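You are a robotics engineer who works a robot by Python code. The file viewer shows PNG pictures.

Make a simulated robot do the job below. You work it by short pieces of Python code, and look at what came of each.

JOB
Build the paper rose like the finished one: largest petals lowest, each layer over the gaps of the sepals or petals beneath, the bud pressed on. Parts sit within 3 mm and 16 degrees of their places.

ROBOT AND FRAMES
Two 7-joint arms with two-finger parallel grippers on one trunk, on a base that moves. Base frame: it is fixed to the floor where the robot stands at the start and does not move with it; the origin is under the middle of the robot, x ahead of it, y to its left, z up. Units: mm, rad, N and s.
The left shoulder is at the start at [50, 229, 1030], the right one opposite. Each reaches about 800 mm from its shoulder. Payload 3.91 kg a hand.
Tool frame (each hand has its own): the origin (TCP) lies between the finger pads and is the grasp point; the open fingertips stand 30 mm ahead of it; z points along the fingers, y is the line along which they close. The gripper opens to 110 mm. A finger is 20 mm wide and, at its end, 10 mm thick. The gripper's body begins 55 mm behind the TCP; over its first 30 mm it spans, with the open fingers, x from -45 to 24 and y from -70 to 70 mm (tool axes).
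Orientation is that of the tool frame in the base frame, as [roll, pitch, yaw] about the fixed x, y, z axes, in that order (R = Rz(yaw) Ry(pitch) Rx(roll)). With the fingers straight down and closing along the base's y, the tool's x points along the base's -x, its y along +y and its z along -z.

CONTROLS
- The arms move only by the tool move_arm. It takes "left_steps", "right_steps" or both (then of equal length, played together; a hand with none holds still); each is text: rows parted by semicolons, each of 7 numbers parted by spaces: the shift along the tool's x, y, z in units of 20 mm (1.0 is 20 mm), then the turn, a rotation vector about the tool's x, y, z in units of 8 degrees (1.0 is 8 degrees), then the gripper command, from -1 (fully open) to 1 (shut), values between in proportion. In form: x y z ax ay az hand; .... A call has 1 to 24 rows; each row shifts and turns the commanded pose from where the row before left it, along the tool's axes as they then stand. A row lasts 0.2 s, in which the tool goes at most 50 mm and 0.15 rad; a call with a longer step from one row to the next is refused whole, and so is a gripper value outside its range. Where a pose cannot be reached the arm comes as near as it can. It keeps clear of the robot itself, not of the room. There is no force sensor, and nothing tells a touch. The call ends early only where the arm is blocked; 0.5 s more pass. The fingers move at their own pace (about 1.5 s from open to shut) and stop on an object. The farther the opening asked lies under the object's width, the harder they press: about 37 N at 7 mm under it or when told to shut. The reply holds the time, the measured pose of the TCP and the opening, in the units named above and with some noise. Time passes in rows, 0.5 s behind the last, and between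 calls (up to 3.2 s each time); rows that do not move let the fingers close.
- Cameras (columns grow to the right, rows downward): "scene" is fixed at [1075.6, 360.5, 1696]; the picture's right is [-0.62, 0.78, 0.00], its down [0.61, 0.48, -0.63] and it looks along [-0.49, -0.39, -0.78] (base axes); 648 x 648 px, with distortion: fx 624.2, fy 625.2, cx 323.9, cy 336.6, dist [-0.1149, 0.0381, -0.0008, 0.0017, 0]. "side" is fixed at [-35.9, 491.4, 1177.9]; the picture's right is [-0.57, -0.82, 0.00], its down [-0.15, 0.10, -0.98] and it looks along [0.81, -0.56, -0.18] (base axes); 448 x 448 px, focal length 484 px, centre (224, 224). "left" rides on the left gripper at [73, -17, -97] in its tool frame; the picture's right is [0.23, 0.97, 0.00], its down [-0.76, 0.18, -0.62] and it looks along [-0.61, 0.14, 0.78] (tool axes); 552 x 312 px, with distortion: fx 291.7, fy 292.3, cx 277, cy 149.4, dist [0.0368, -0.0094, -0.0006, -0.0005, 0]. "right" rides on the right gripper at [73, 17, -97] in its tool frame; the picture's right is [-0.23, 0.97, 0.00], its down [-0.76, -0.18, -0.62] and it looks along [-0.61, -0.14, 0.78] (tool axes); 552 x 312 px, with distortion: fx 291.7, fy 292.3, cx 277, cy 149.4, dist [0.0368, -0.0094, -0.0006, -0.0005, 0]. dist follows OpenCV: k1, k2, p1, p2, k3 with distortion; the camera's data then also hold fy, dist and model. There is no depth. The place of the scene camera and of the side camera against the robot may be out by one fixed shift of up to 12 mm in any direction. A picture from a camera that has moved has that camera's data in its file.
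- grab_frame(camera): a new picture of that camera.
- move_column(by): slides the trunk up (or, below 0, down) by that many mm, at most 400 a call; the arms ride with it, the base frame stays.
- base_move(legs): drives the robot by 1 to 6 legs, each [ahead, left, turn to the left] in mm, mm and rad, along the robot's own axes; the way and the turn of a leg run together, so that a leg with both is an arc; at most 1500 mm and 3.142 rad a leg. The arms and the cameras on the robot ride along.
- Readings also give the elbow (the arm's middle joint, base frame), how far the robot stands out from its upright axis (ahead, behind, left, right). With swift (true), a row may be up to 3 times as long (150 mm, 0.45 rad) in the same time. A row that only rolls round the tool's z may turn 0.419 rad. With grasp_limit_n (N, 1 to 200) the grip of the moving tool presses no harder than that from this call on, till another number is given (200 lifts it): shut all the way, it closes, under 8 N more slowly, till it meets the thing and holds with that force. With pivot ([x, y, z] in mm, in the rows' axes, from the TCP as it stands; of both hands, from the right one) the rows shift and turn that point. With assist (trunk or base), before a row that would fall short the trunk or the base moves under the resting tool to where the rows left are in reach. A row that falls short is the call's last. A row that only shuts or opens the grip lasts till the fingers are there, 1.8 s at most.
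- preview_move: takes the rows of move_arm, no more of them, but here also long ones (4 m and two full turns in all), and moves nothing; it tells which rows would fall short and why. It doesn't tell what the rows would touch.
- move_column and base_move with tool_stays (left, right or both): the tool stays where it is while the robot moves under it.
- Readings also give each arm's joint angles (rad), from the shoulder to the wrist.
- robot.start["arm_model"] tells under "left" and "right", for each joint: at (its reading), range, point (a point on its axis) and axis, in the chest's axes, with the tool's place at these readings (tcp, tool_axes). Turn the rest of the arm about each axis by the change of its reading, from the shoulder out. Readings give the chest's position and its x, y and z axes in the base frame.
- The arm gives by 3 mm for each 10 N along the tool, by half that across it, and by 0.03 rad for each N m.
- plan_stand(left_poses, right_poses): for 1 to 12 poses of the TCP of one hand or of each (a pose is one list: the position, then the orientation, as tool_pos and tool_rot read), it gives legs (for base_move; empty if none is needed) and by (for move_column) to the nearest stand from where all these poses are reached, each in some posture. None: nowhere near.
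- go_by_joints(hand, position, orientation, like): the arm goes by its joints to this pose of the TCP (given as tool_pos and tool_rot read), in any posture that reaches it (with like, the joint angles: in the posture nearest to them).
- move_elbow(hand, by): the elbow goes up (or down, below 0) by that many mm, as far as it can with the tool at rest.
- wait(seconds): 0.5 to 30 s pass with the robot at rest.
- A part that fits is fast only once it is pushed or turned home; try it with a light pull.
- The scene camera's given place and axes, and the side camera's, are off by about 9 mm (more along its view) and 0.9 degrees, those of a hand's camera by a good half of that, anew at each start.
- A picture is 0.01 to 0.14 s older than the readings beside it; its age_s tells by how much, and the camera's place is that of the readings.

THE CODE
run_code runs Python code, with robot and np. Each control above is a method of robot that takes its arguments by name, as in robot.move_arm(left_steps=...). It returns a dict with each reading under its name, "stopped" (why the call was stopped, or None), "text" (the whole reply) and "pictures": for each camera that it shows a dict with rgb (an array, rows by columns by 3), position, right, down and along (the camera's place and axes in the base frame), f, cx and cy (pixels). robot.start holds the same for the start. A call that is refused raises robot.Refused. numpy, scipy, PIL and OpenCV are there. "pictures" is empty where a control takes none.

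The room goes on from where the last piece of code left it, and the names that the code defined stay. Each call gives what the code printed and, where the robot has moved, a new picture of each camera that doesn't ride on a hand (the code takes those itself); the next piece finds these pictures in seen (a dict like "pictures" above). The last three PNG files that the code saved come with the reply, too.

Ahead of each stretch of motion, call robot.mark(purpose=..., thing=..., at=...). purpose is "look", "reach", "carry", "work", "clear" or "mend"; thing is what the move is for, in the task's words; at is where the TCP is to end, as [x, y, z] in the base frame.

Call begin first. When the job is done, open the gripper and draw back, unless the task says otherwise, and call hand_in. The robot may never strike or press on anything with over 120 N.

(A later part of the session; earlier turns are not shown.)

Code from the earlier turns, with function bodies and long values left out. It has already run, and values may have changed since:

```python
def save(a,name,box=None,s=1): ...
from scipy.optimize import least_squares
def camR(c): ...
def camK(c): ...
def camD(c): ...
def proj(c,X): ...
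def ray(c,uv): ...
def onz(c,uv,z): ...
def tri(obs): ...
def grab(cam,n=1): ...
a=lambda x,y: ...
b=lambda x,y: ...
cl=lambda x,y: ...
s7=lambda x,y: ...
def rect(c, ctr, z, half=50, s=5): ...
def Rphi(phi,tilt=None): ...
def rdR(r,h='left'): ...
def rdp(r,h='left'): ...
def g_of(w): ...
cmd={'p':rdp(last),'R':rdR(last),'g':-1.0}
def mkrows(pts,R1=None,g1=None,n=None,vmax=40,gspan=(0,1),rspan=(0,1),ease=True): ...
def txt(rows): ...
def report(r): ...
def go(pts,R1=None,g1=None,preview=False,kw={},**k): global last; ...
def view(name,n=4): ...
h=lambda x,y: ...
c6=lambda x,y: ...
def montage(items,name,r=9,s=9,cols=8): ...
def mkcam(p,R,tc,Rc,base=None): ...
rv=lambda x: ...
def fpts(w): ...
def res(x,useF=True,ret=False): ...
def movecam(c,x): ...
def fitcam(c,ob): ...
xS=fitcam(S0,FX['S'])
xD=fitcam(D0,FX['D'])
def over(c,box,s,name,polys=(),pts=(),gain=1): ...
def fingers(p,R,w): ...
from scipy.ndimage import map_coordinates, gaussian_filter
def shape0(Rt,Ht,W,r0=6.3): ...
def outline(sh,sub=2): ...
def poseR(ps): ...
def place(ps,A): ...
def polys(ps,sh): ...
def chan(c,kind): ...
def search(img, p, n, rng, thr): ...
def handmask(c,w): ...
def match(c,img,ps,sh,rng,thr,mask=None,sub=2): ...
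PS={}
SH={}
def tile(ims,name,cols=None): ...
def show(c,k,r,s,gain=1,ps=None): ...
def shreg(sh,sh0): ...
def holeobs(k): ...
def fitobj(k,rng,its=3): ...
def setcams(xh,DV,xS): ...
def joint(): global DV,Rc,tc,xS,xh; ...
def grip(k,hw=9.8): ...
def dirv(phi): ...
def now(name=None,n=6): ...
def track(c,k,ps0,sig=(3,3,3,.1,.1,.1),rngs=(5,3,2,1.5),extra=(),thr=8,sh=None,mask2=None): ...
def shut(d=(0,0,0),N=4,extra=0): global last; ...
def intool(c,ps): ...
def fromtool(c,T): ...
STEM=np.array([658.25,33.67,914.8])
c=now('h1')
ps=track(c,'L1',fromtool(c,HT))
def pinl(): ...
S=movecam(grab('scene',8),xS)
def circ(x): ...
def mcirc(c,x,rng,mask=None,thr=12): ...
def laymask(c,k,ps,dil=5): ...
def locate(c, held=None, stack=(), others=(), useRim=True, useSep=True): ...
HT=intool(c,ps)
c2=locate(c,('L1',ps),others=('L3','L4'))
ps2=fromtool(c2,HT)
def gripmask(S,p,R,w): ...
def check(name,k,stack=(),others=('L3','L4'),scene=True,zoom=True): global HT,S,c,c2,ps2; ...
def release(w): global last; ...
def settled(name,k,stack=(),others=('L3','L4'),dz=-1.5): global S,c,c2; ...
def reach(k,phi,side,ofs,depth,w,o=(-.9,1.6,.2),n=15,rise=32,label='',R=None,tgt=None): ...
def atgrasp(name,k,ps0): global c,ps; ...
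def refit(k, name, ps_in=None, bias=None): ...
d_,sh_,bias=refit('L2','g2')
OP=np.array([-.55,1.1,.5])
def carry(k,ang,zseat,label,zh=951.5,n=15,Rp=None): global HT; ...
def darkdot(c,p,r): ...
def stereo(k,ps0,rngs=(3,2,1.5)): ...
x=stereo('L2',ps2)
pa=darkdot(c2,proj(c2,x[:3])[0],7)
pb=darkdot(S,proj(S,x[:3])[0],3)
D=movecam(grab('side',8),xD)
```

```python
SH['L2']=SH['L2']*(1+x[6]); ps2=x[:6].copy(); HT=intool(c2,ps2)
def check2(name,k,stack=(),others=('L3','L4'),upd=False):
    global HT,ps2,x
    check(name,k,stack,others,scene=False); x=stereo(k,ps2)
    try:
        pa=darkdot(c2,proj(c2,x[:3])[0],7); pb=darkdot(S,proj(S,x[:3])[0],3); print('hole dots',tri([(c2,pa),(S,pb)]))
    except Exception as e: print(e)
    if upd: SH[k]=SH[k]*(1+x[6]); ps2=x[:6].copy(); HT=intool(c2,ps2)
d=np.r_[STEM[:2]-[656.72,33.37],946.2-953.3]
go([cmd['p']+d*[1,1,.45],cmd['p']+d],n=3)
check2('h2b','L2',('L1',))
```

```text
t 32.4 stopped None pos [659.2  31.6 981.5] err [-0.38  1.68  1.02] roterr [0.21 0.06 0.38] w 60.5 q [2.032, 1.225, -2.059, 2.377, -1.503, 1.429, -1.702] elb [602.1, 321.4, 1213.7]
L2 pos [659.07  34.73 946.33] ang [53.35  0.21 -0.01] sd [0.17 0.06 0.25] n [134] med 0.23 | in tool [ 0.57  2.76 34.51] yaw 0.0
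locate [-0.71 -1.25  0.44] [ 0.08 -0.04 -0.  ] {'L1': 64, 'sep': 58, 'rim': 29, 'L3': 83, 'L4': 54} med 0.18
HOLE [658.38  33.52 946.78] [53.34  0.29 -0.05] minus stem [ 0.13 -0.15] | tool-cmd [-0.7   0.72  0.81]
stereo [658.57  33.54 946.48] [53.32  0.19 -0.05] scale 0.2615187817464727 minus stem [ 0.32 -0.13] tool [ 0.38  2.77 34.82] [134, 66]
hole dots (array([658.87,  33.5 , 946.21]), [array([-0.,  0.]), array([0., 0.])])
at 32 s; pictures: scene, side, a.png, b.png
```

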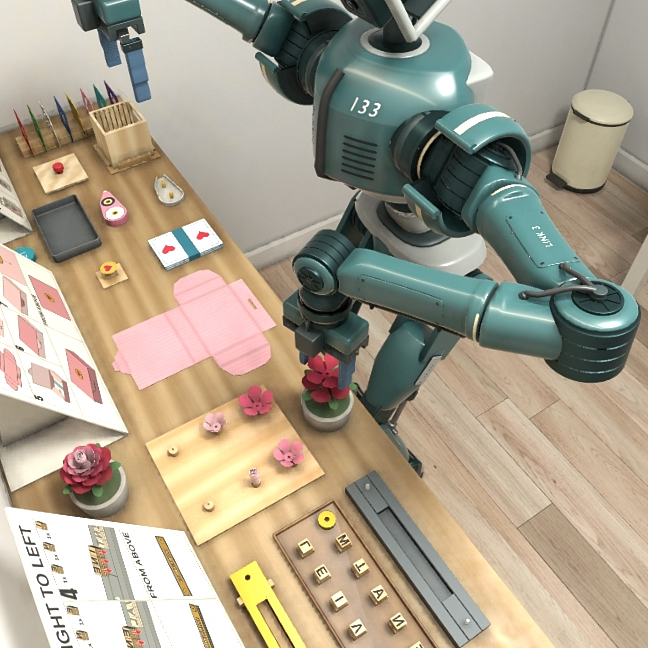

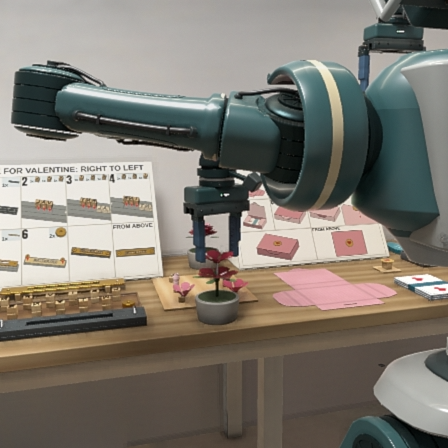

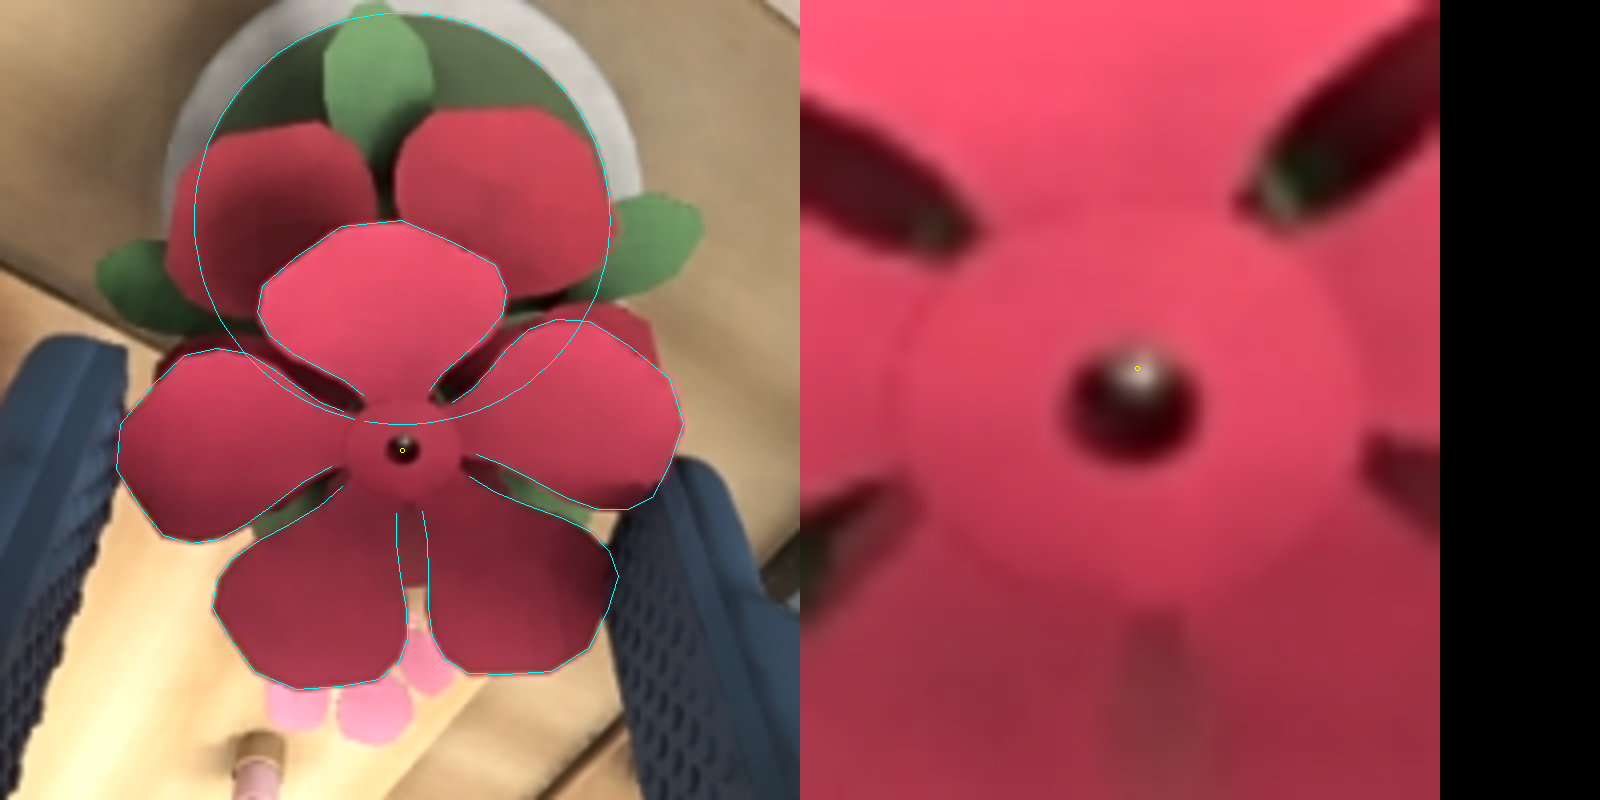

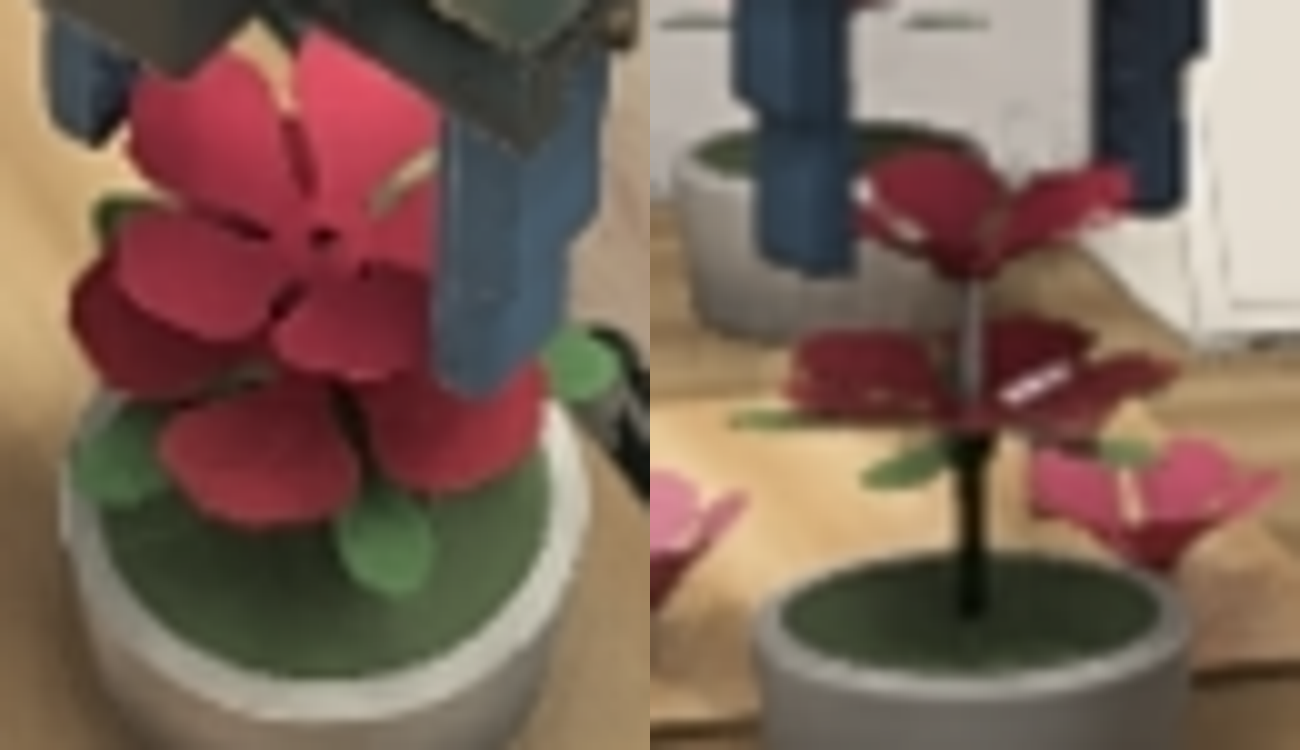

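```python
d=np.r_[(STEM[:2]-x[:2])*.8,923.4-946.55]
go([cmd['p']+d*[1,1,.15],cmd['p']+d],n=7)
check2('h2c','L2',('L1',))
```

```text
t 34.1 stopped None pos [657.6  31.4 958. ] err [-1.72  1.37  0.67] roterr [0.15 0.06 0.38] w 60.5 q [1.97, 1.222, -2.089, 2.377, -1.58, 1.381, -1.689] elb [607.8, 321.5, 1203.5]
L2 pos [657.91  34.33 923.37] ang [53.3  -0.15  0.03] sd [0.18 0.06 0.26] n [141] med 0.27 | in tool [ 0.67  2.64 34.22] yaw -0.1
locate [-0.2  -0.71  0.56] [ 0.13 -0.    0.  ] {'L1': 31, 'sep': 43, 'rim': 37, 'L3': 71, 'L4': 118} med 0.15
HOLE [657.71  33.7  923.93] [53.3  -0.03  0.03] minus stem [-0.54  0.03] | tool-cmd [-0.97  0.91  0.81]
stereo [658.15  33.8  923.2 ] [53.29 -0.02 -0.03] scale 0.568037090990861 minus stem [-0.1   0.13] tool [ 0.23  2.74 34.94] [141, 71]
hole dots (array([657.9,  32.8, 924.8]), [array([ 0.5, -0.1]), array([-0.2, -0. ])])
at 34 s; pictures: scene, side, a.png, b.png
```

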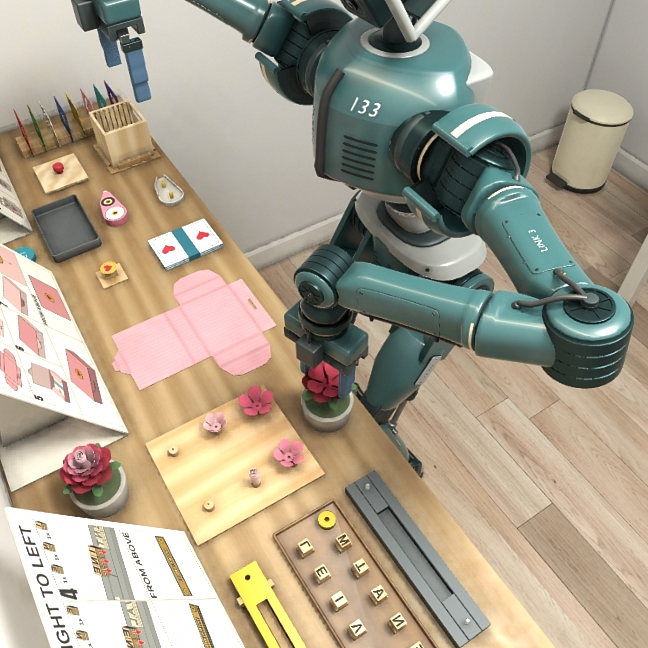

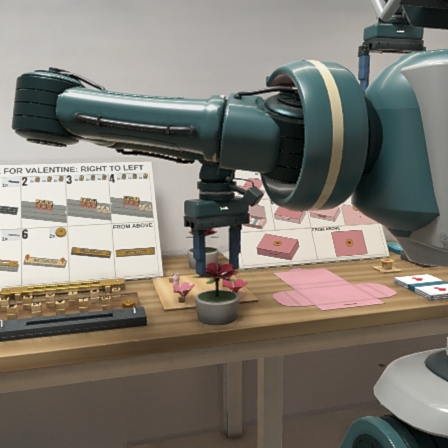

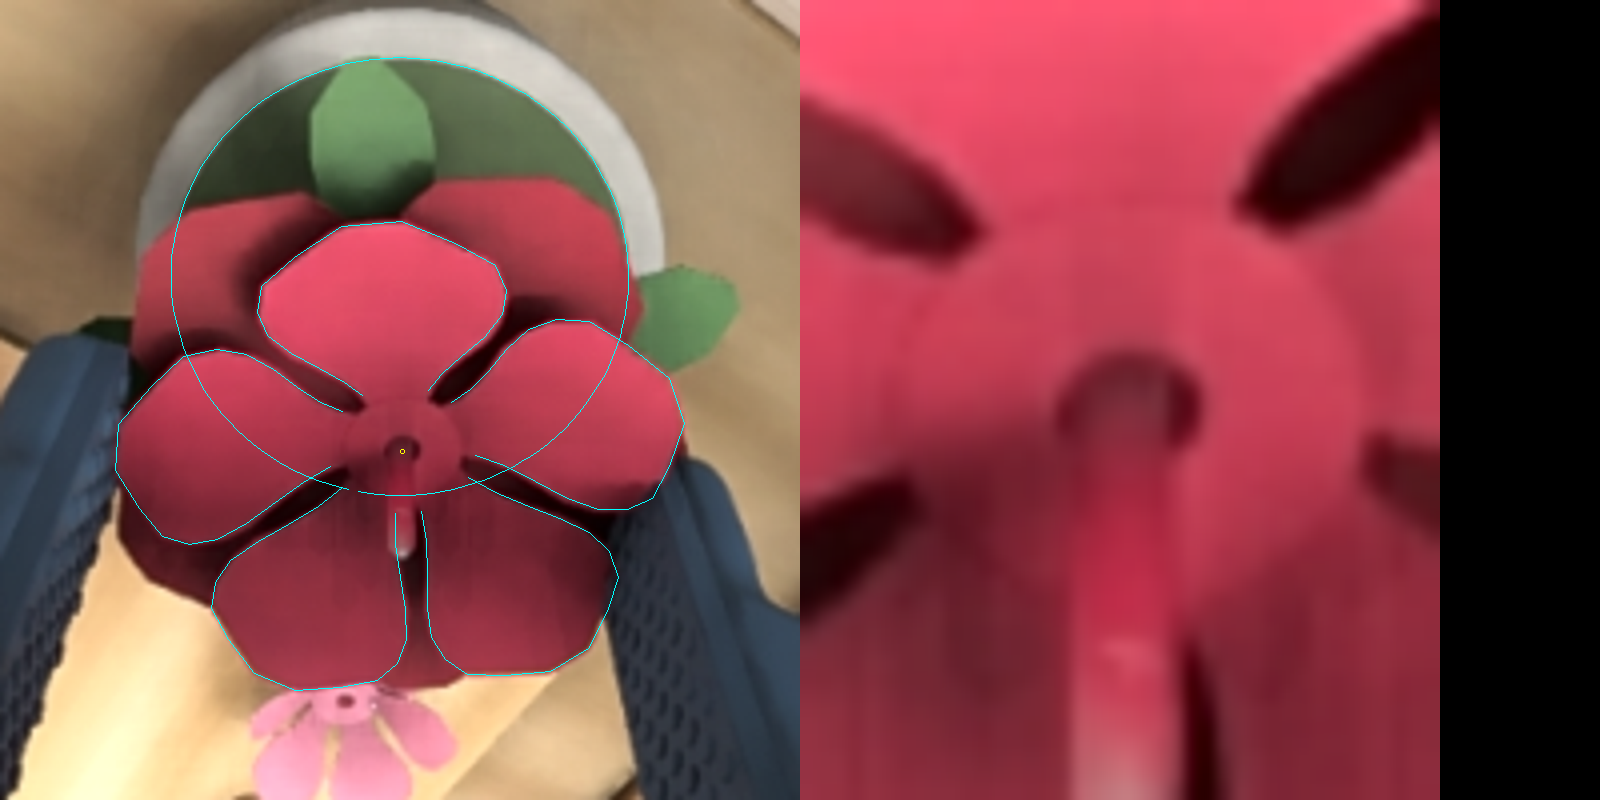

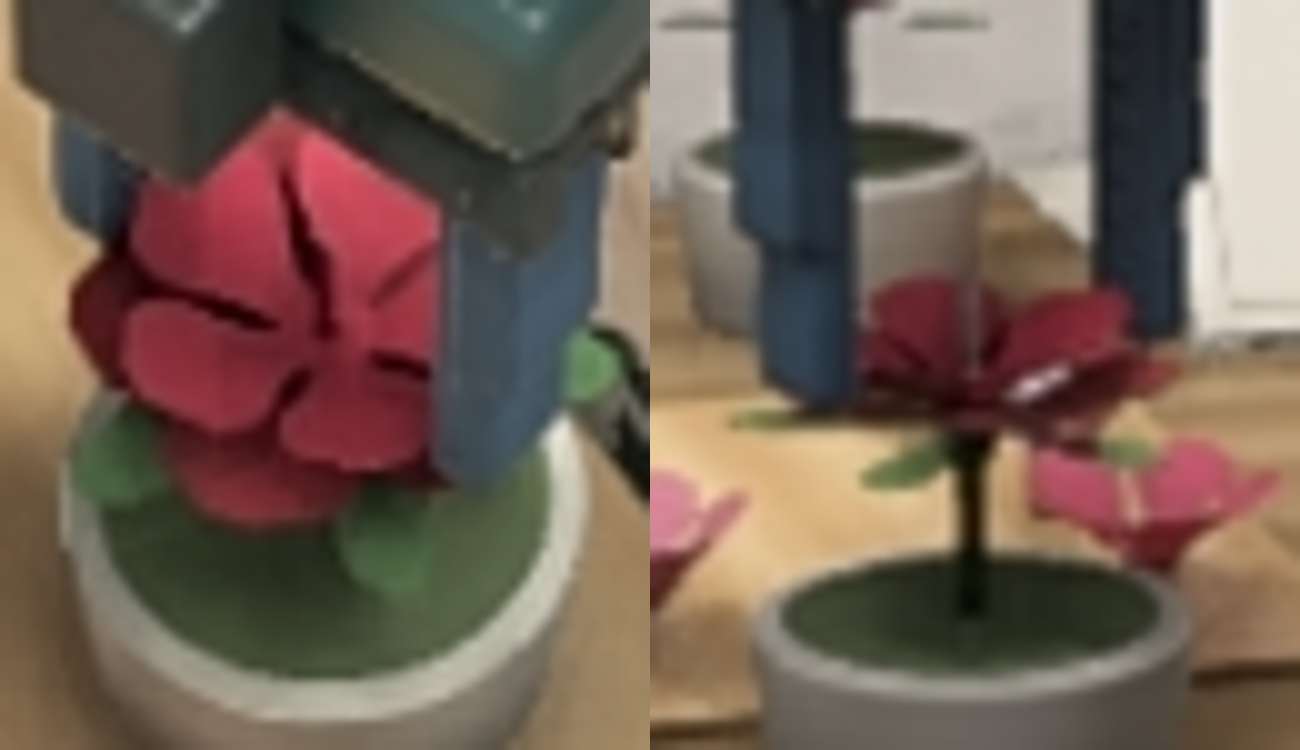

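```python
robot.mark(purpose='clear',thing='second petal layer',at=[659,31,990])
release(70)
PS['L2']=settled('s2','L2',('L1',)); x=stereo('L2',PS['L2'])
```

```text
t 35.1 stopped None pos [657.5  31.3 957.7] err [-1.82  1.27  0.37] roterr [ 0.09 -0.    0.03] w 69.4 q [1.969, 1.222, -2.087, 2.377, -1.58, 1.381, -1.693] elb [607.8, 321.5, 1203.5]
L2 pos [658.03  34.43 923.37] ang [53.21 -0.56  0.1 ] sd [0.16 0.05 0.23] n [154] med 0.27 | in tool [ 0.61  2.63 34.29] yaw -0.0
locate [-0.48 -0.81 -0.02] [ 0.12 -0.03 -0.12] {'L1': 32, 'sep': 43, 'rim': 37, 'L3': 40, 'L4': 117} med 0.15
L2 pos [657.96  33.75 922.78] ang [53.12 -0.42 -0.37] sd [0.11 0.05 0.15] n [154, 72] med 0.29 | in tool [ 0.23  2.69 34.86] yaw 0.0
SETTLED [657.96  33.75 922.78] 53.124147420904 [-0.42 -0.37]
stereo [657.97  33.8  922.7 ] [53.1  -0.38  0.06] scale 0.523079176620871 minus stem [-0.28  0.13] tool [ 0.21  2.73 34.94] [154, 71]
at 35 s; pictures: scene, side, a.png, b.png
```

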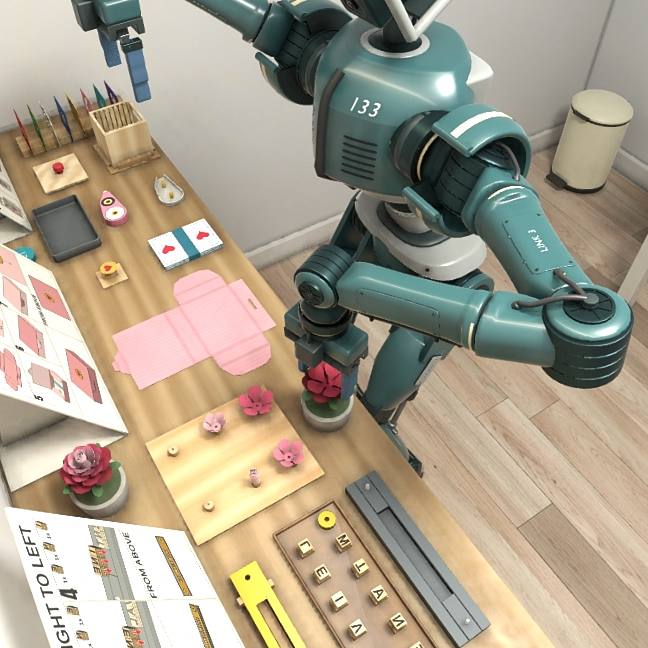

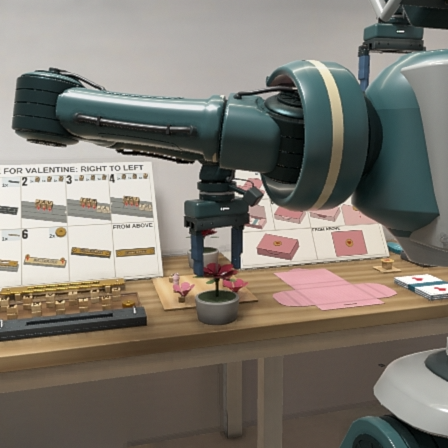

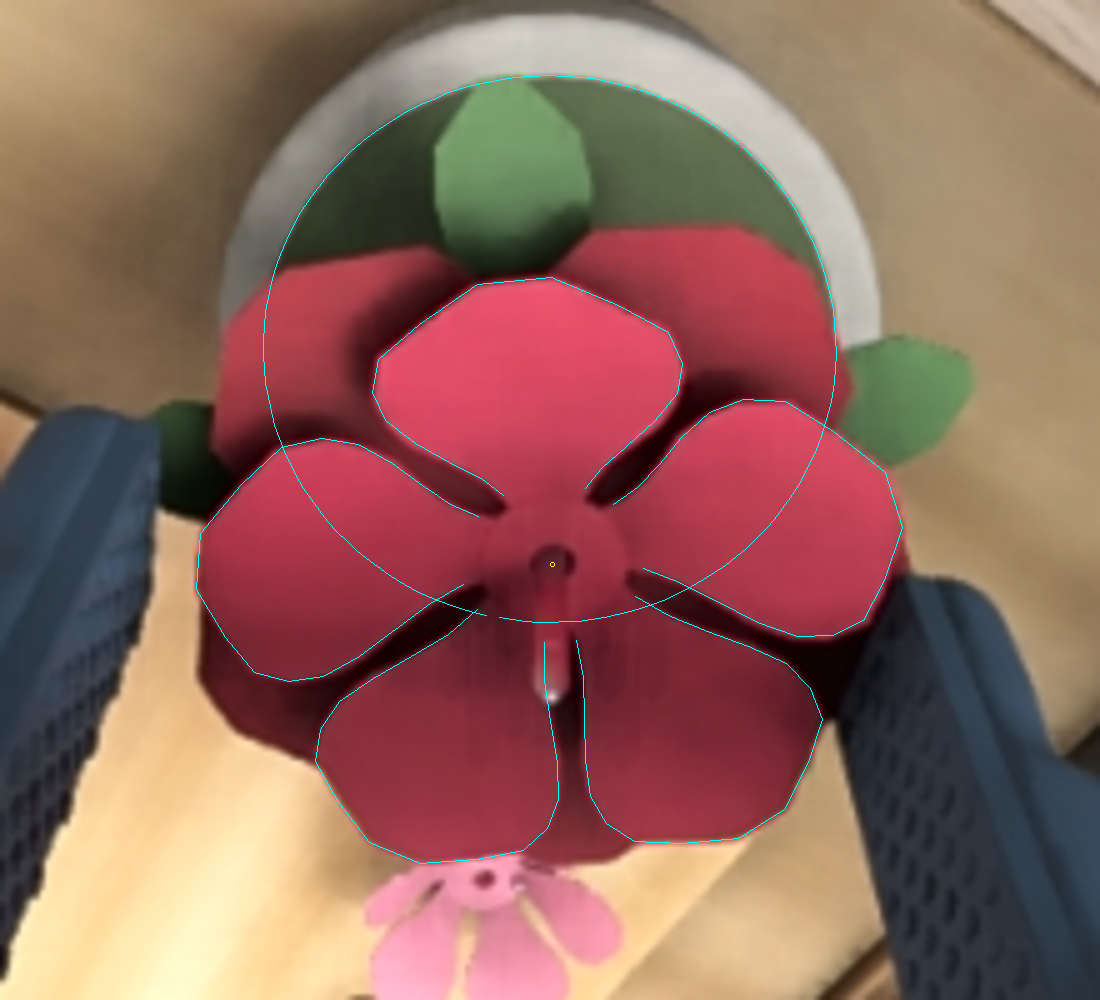

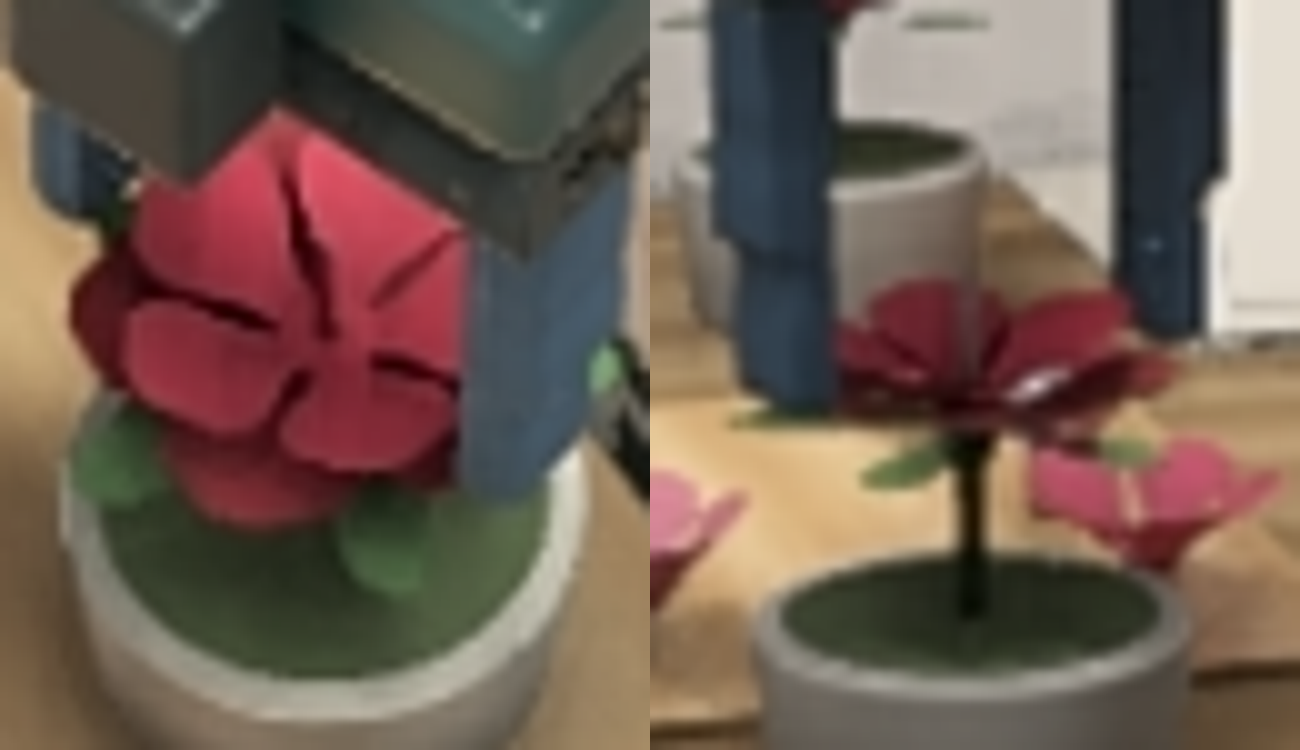

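```python
PS['L2']=x[:6].copy(); SH['L2']=SH['L2']*(1+x[6])
reach('L3',86.45,1,2.3,4.3,62,o=(-.7,1.2,.4),n=12,rise=30,label='third petal layer')
atgrasp('g3','L3',PS['L3'])
def stereog(k):
    global S,c2
    S=movecam(grab('scene',8),xS); S['mask']=gripmask(S,c['p'],c['R'],c['w']); c2=c
    return stereo(k,ps)
x=stereog('L3')
```

```text
every row is in reach
t 38.0 stopped None pos [725.9 -50.8 896.1] err [0.19 2.32 0.62] roterr [ 0.26 -0.02  0.14] w 62.7 q [1.77, 0.831, -2.089, 2.0, -1.602, 1.182, -1.723] elb [677.5, 222.0, 1200.7]
L3 pos [725.64 -54.15 856.53] ang [14.63 -0.2   0.13] sd [0.24 0.08 0.29] n [170] med 0.81 | in tool [ 0.26 -3.19 38.79] yaw 0.1
stereo [725.27 -54.17 857.25] [14.62 -0.18  0.06] scale -0.6223368401797694 minus stem [ 67.02 -87.84] tool [ 0.62 -3.23 38.08] [170, 25]
at 38 s; pictures: scene, side, a.png
```

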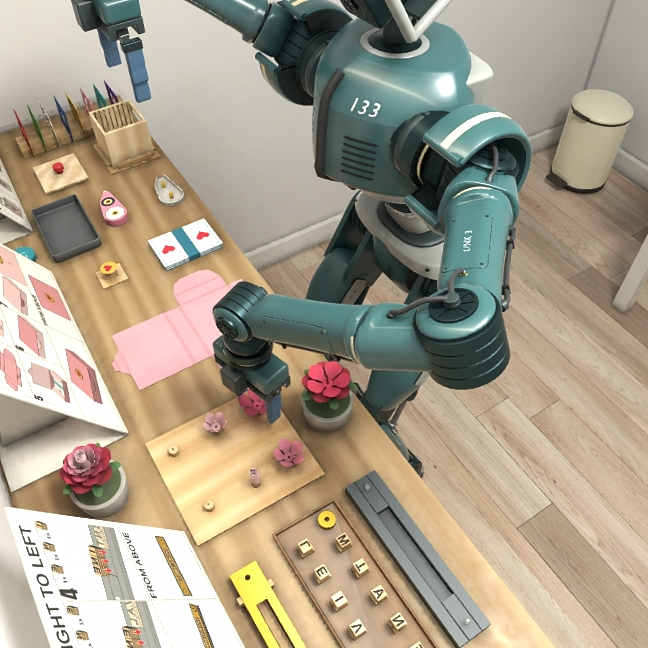

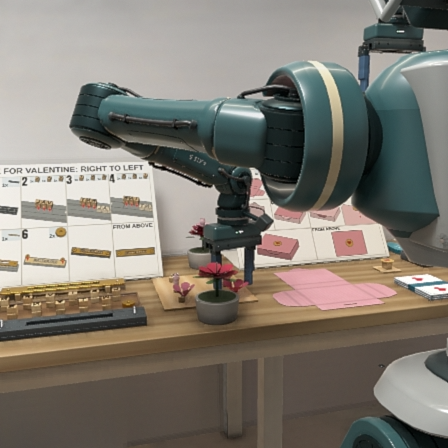

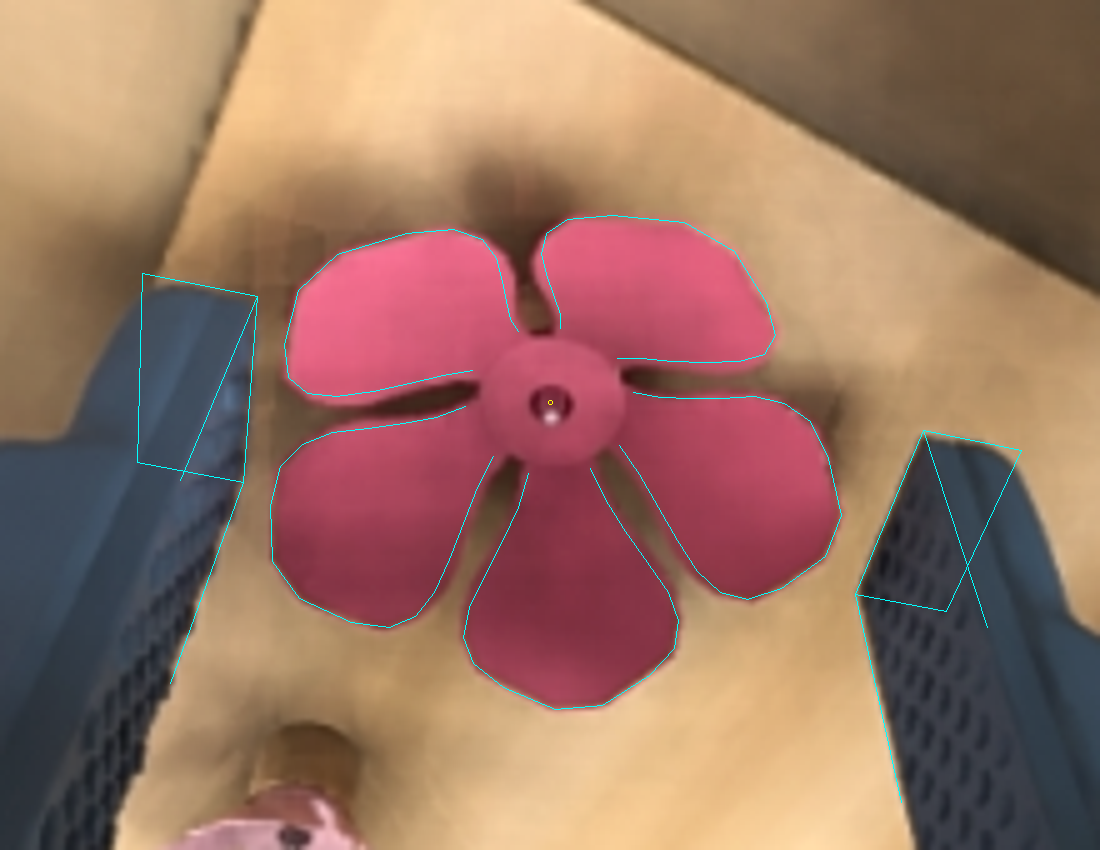

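```python
def reshape(k,cc,ps,wreg=1):
    sh0=SH[k].copy(); x=np.r_[ps,sh0.ravel()]
    for it in range(3):
        i,q,n=match(cc,chan(cc,'m'),x[:6],x[6:].reshape(-1,3),2.5,8,cc['mask'])
        def f(x):
            sh=x[6:].reshape(-1,3); d=sh-sh0
            return np.r_[((proj(cc,place(x[:6],outline(sh)[0])[i])-q)*n).sum(1)/.3,(d/[.5,1,.4]).ravel(),np.diff(d,2,axis=0).ravel()/.5,(x[:6]-ps)/[1,1,.1,.1,.02,.02]]
        o=least_squares(f,x,loss='soft_l1',x_scale='jac',max_nfev=15); x=o.x
    SH[k]=x[6:].reshape(-1,3).copy(); print('reshape',k,x[:3],np.degrees(x[3:6]),'med %.2f'%(np.median(np.abs(o.fun[:len(i)]))*.3)); print(SH[k].T); return x[:6]
ps=reshape('L3',c,ps)
shut((.2,-.8,0),4)
atgrasp('g3b','L3',ps)
```

```text
reshape L3 [725.79 -54.12 856.53] [14.55 -0.21  0.2 ] med 0.08
[[ 7.61 10.04 12.38 14.63 17.22 20.02 23.06 25.17 27.98]
 [ 3.98  5.14  7.16  9.41 11.01 11.38 10.38  7.33  2.59]
 [ 0.51  3.04  5.52  7.87  9.87 11.54 12.83 13.68 14.56]]
t 39.7 stopped None pos [724.8 -53.4 895.9] err [-0.66  0.51  0.42] roterr [ 0.15 -0.01  0.14] w 51.9 q [1.77, 0.826, -2.086, 2.0, -1.6, 1.183, -1.719] elb [680.4, 219.6, 1201.9]
L3 pos [725.03 -55.14 856.5 ] ang [14.49 -0.36  0.16] sd [0.18 0.04 0.26] n [151] med 0.08 | in tool [-0.01 -2.22 39.28] yaw -0.0
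at 40 s; pictures: scene, side, a.png
```

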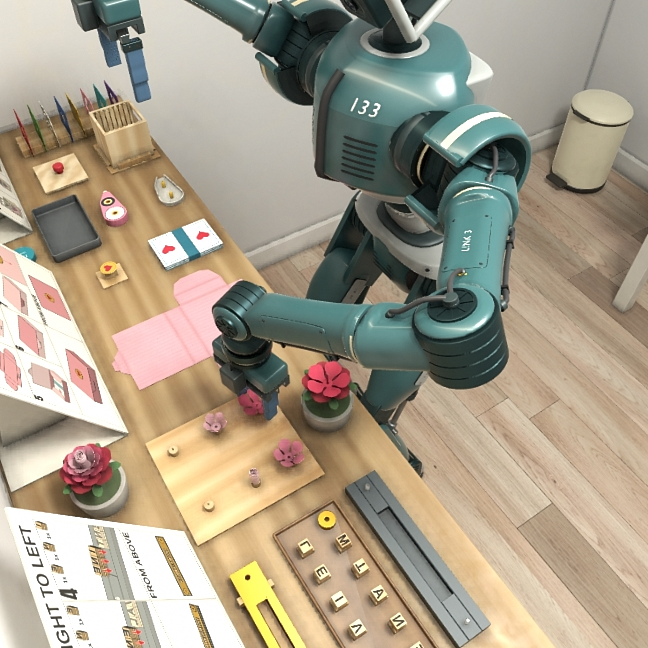

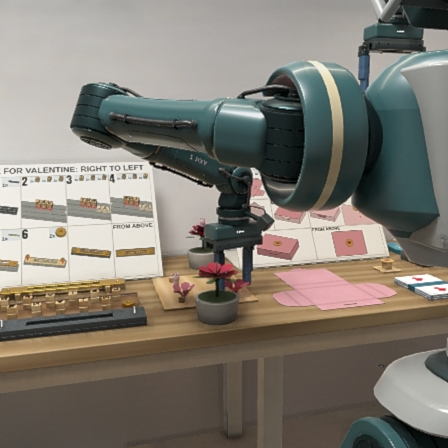

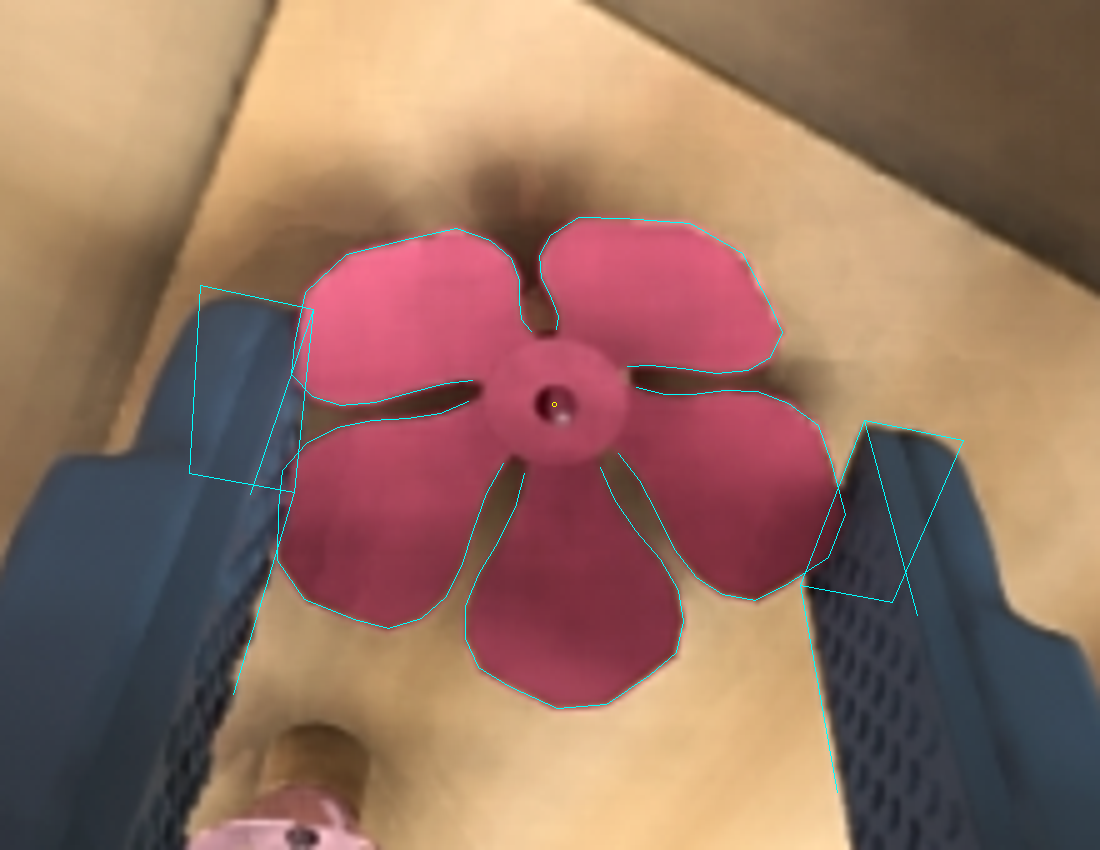

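```python
OP=np.array([-.8,.9,.5])
carry('L3',89.15,926.8,'third petal layer',n=11)
check2('h3','L3',('L1','L2'),others=('L4',),upd=True)
```

```text
every row is in reach
t 42.4 stopped None pos [656.9  35.9 991.1] err [-2.18  0.91  0.82] roterr [0.15 0.06 0.29] w 51.9 q [2.039, 1.253, -2.035, 2.384, -1.485, 1.461, -1.723] elb [597.6, 325.7, 1211.1]
L3 pos [658.5   34.28 951.48] ang [17.14 -0.42  0.02] sd [0.2  0.06 0.29] n [122] med 0.13 | in tool [-0.1  -2.22 39.41] yaw -0.2
locate [-0.2  -0.28 -0.12] [ 0.01 -0.01 -0.25] {'L2': 70, 'L1': 27, 'sep': 49, 'rim': 26, 'L4': 62} med 0.12
HOLE [658.3   34.01 951.36] [16.89 -0.4   0.  ] minus stem [0.05 0.34] | tool-cmd [-0.85  1.17  0.48]
stereo [658.03  34.   951.81] [16.95 -0.25  0.06] scale -0.30655892193674616 minus stem [-0.22  0.33] tool [ 0.17 -2.24 38.95] [122, 30]
hole dots (array([657.92,  33.99, 952.08]), [array([-0.4,  0.1]), array([0.1, 0. ])])
at 42 s; pictures: scene, side, a.png, b.png
```

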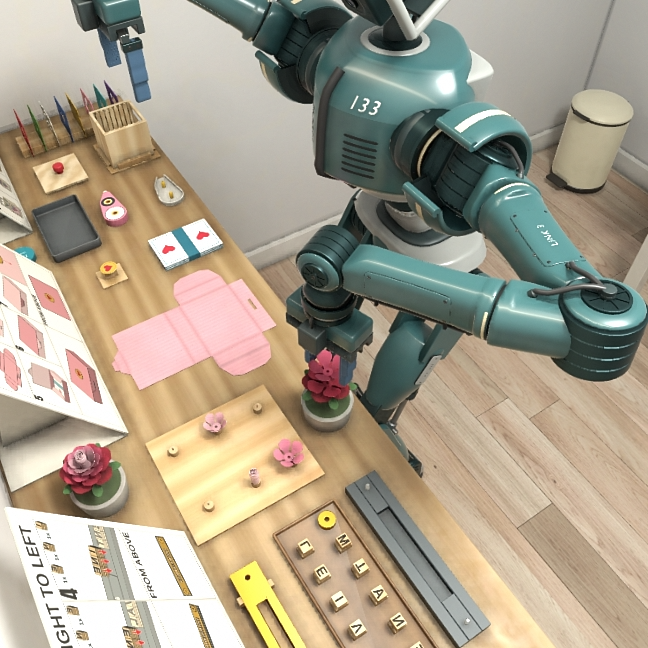

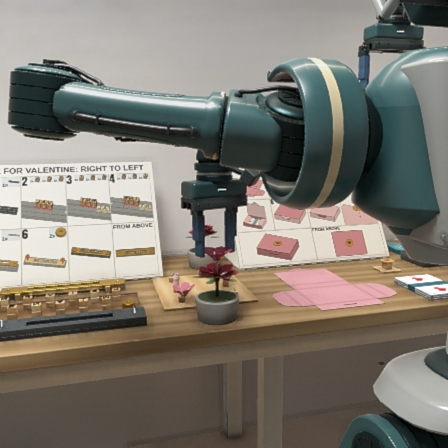

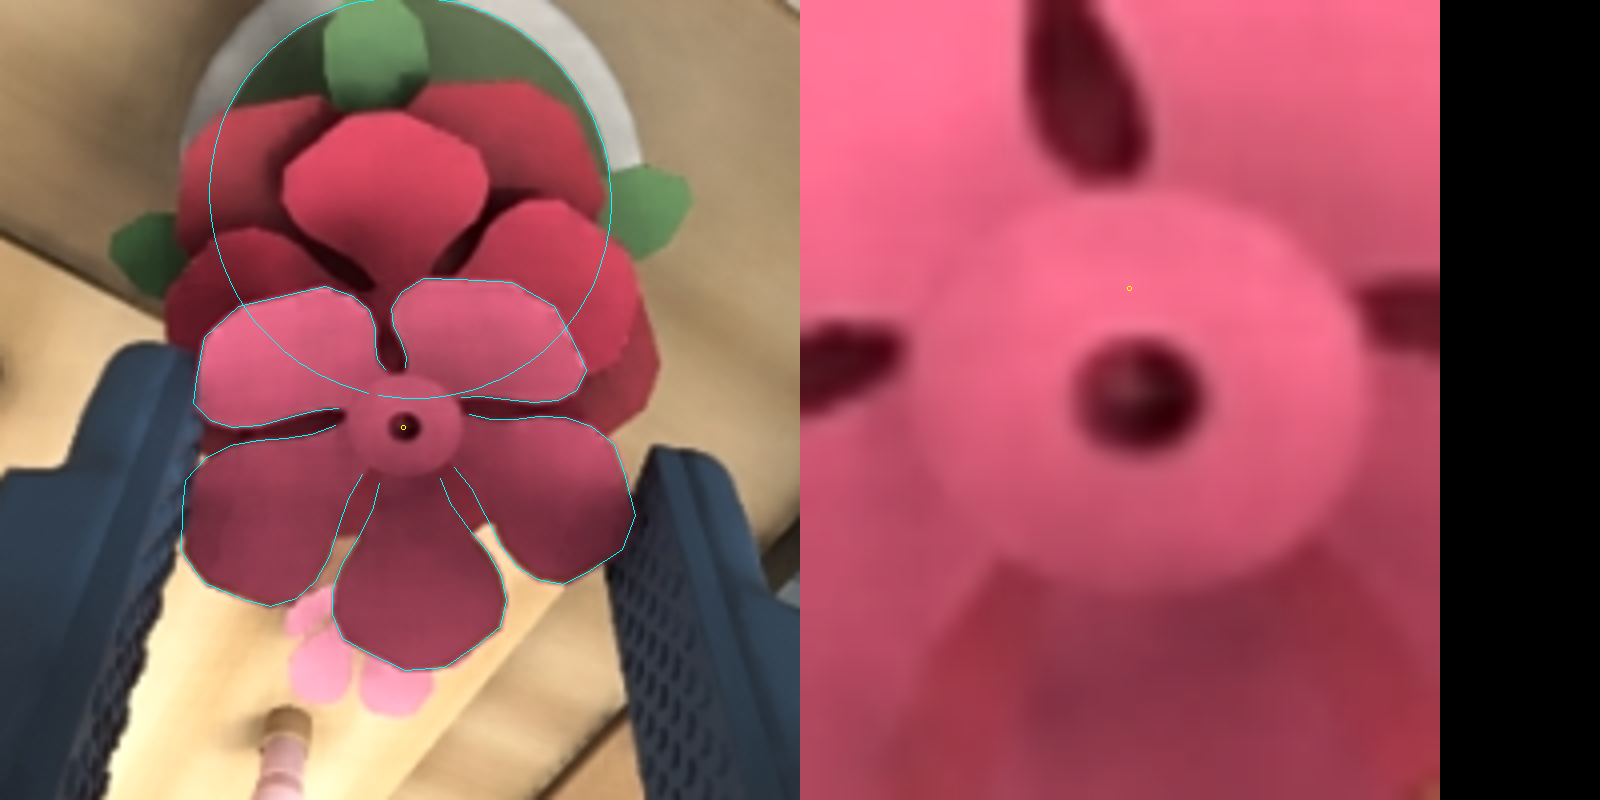

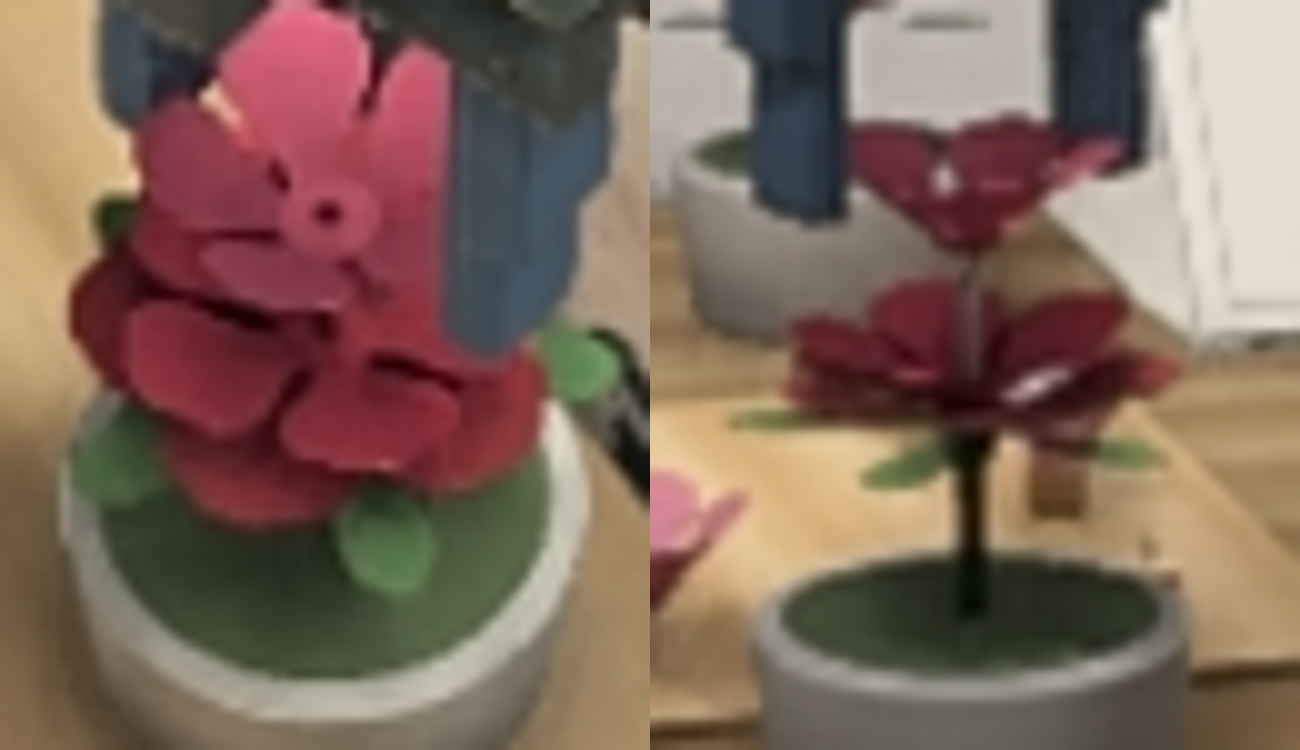

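```python
def thread(k,stack,others,zend,z1=942.5):
    d=np.r_[(STEM[:2]-x[:2])*.9,z1-x[2]]; T0=HT[0].copy()
    go([cmd['p']+d*[1,1,.3],cmd['p']+d],n=4)
    check2('t'+k,k,stack,others)
    if np.linalg.norm(HT[0]-T0)>1.0 or np.abs(np.degrees(ps2[4:]-tilt0)).max()>2: print('CHANGED'); return
    xy=(x[:2]+ps2[:2])/2; z=(x[2]+ps2[2])/2
    d=np.r_[(STEM[:2]-xy)*.7,zend-z]
    go([cmd['p']+d*[1,1,.3],cmd['p']+d],n=4)
    check2('u'+k,k,stack,others)
tilt0=ps2[4:].copy()
thread('L3',('L1','L2'),('L4',),927.3)
```

```text
t 43.6 stopped None pos [658.4  35.5 982.2] err [-0.87  0.8   1.23] roterr [0.15 0.06 0.29] w 51.9 q [2.012, 1.25, -2.047, 2.381, -1.517, 1.438, -1.719] elb [596.3, 325.0, 1211.4]
L3 pos [659.26  34.21 942.32] ang [17.17 -0.37  0.06] sd [0.21 0.06 0.3 ] n [125] med 0.10 | in tool [ 0.1  -2.25 39.07] yaw -0.1
locate [-0.22 -0.64  0.05] [ 0.02 -0.04  0.01] {'L2': 60, 'L1': 25, 'sep': 50, 'rim': 26, 'L4': 94} med 0.15
HOLE [659.07  33.58 942.37] [17.17 -0.35  0.02] minus stem [ 0.82 -0.09] | tool-cmd [-0.09  1.06  0.47]
stereo [658.97  33.56 942.52] [17.19 -0.33  0.1 ] scale -0.03829923281953862 minus stem [ 0.72 -0.11] tool [ 0.2  -2.27 38.92] [125, 42]
hole dots (array([659.4 ,  33.63, 941.91]), [array([-0.2,  0.1]), array([0.1, 0. ])])
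t 44.7 stopped None pos [657.4  35.3 966.7] err [-1.34  0.53  0.87] roterr [ 0.15 -0.    0.17] w 51.9 q [1.972, 1.244, -2.065, 2.382, -1.564, 1.407, -1.709] elb [605.1, 325.9, 1208.1]
L3 pos [657.81  34.24 927.85] ang [17.25 -0.17  0.08] sd [0.19 0.05 0.29] n [132] med 0.10 | in tool [ 0.24 -2.2  38.84] yaw -0.0
locate [ 0.2  -1.2   0.18] [ 0.04  0.01 -0.  ] {'L2': 35, 'L1': 24, 'sep': 53, 'rim': 36, 'L4': 122} med 0.14
HOLE [658.    33.08 928.03] [17.24 -0.13  0.09] minus stem [-0.25 -0.59] | tool-cmd [-0.46  0.42  1.04]
stereo [657.92  33.07 928.2 ] [17.29 -0.02  0.08] scale -0.10539506568548146 minus stem [-0.33 -0.6 ] tool [ 0.32 -2.21 38.67] [132, 55]
hole dots (array([658.02,  32.49, 928.6 ]), [array([ 0.7, -0.2]), array([-0.2, -0.1])])
at 45 s; pictures: scene, side, a.png, b.png
```

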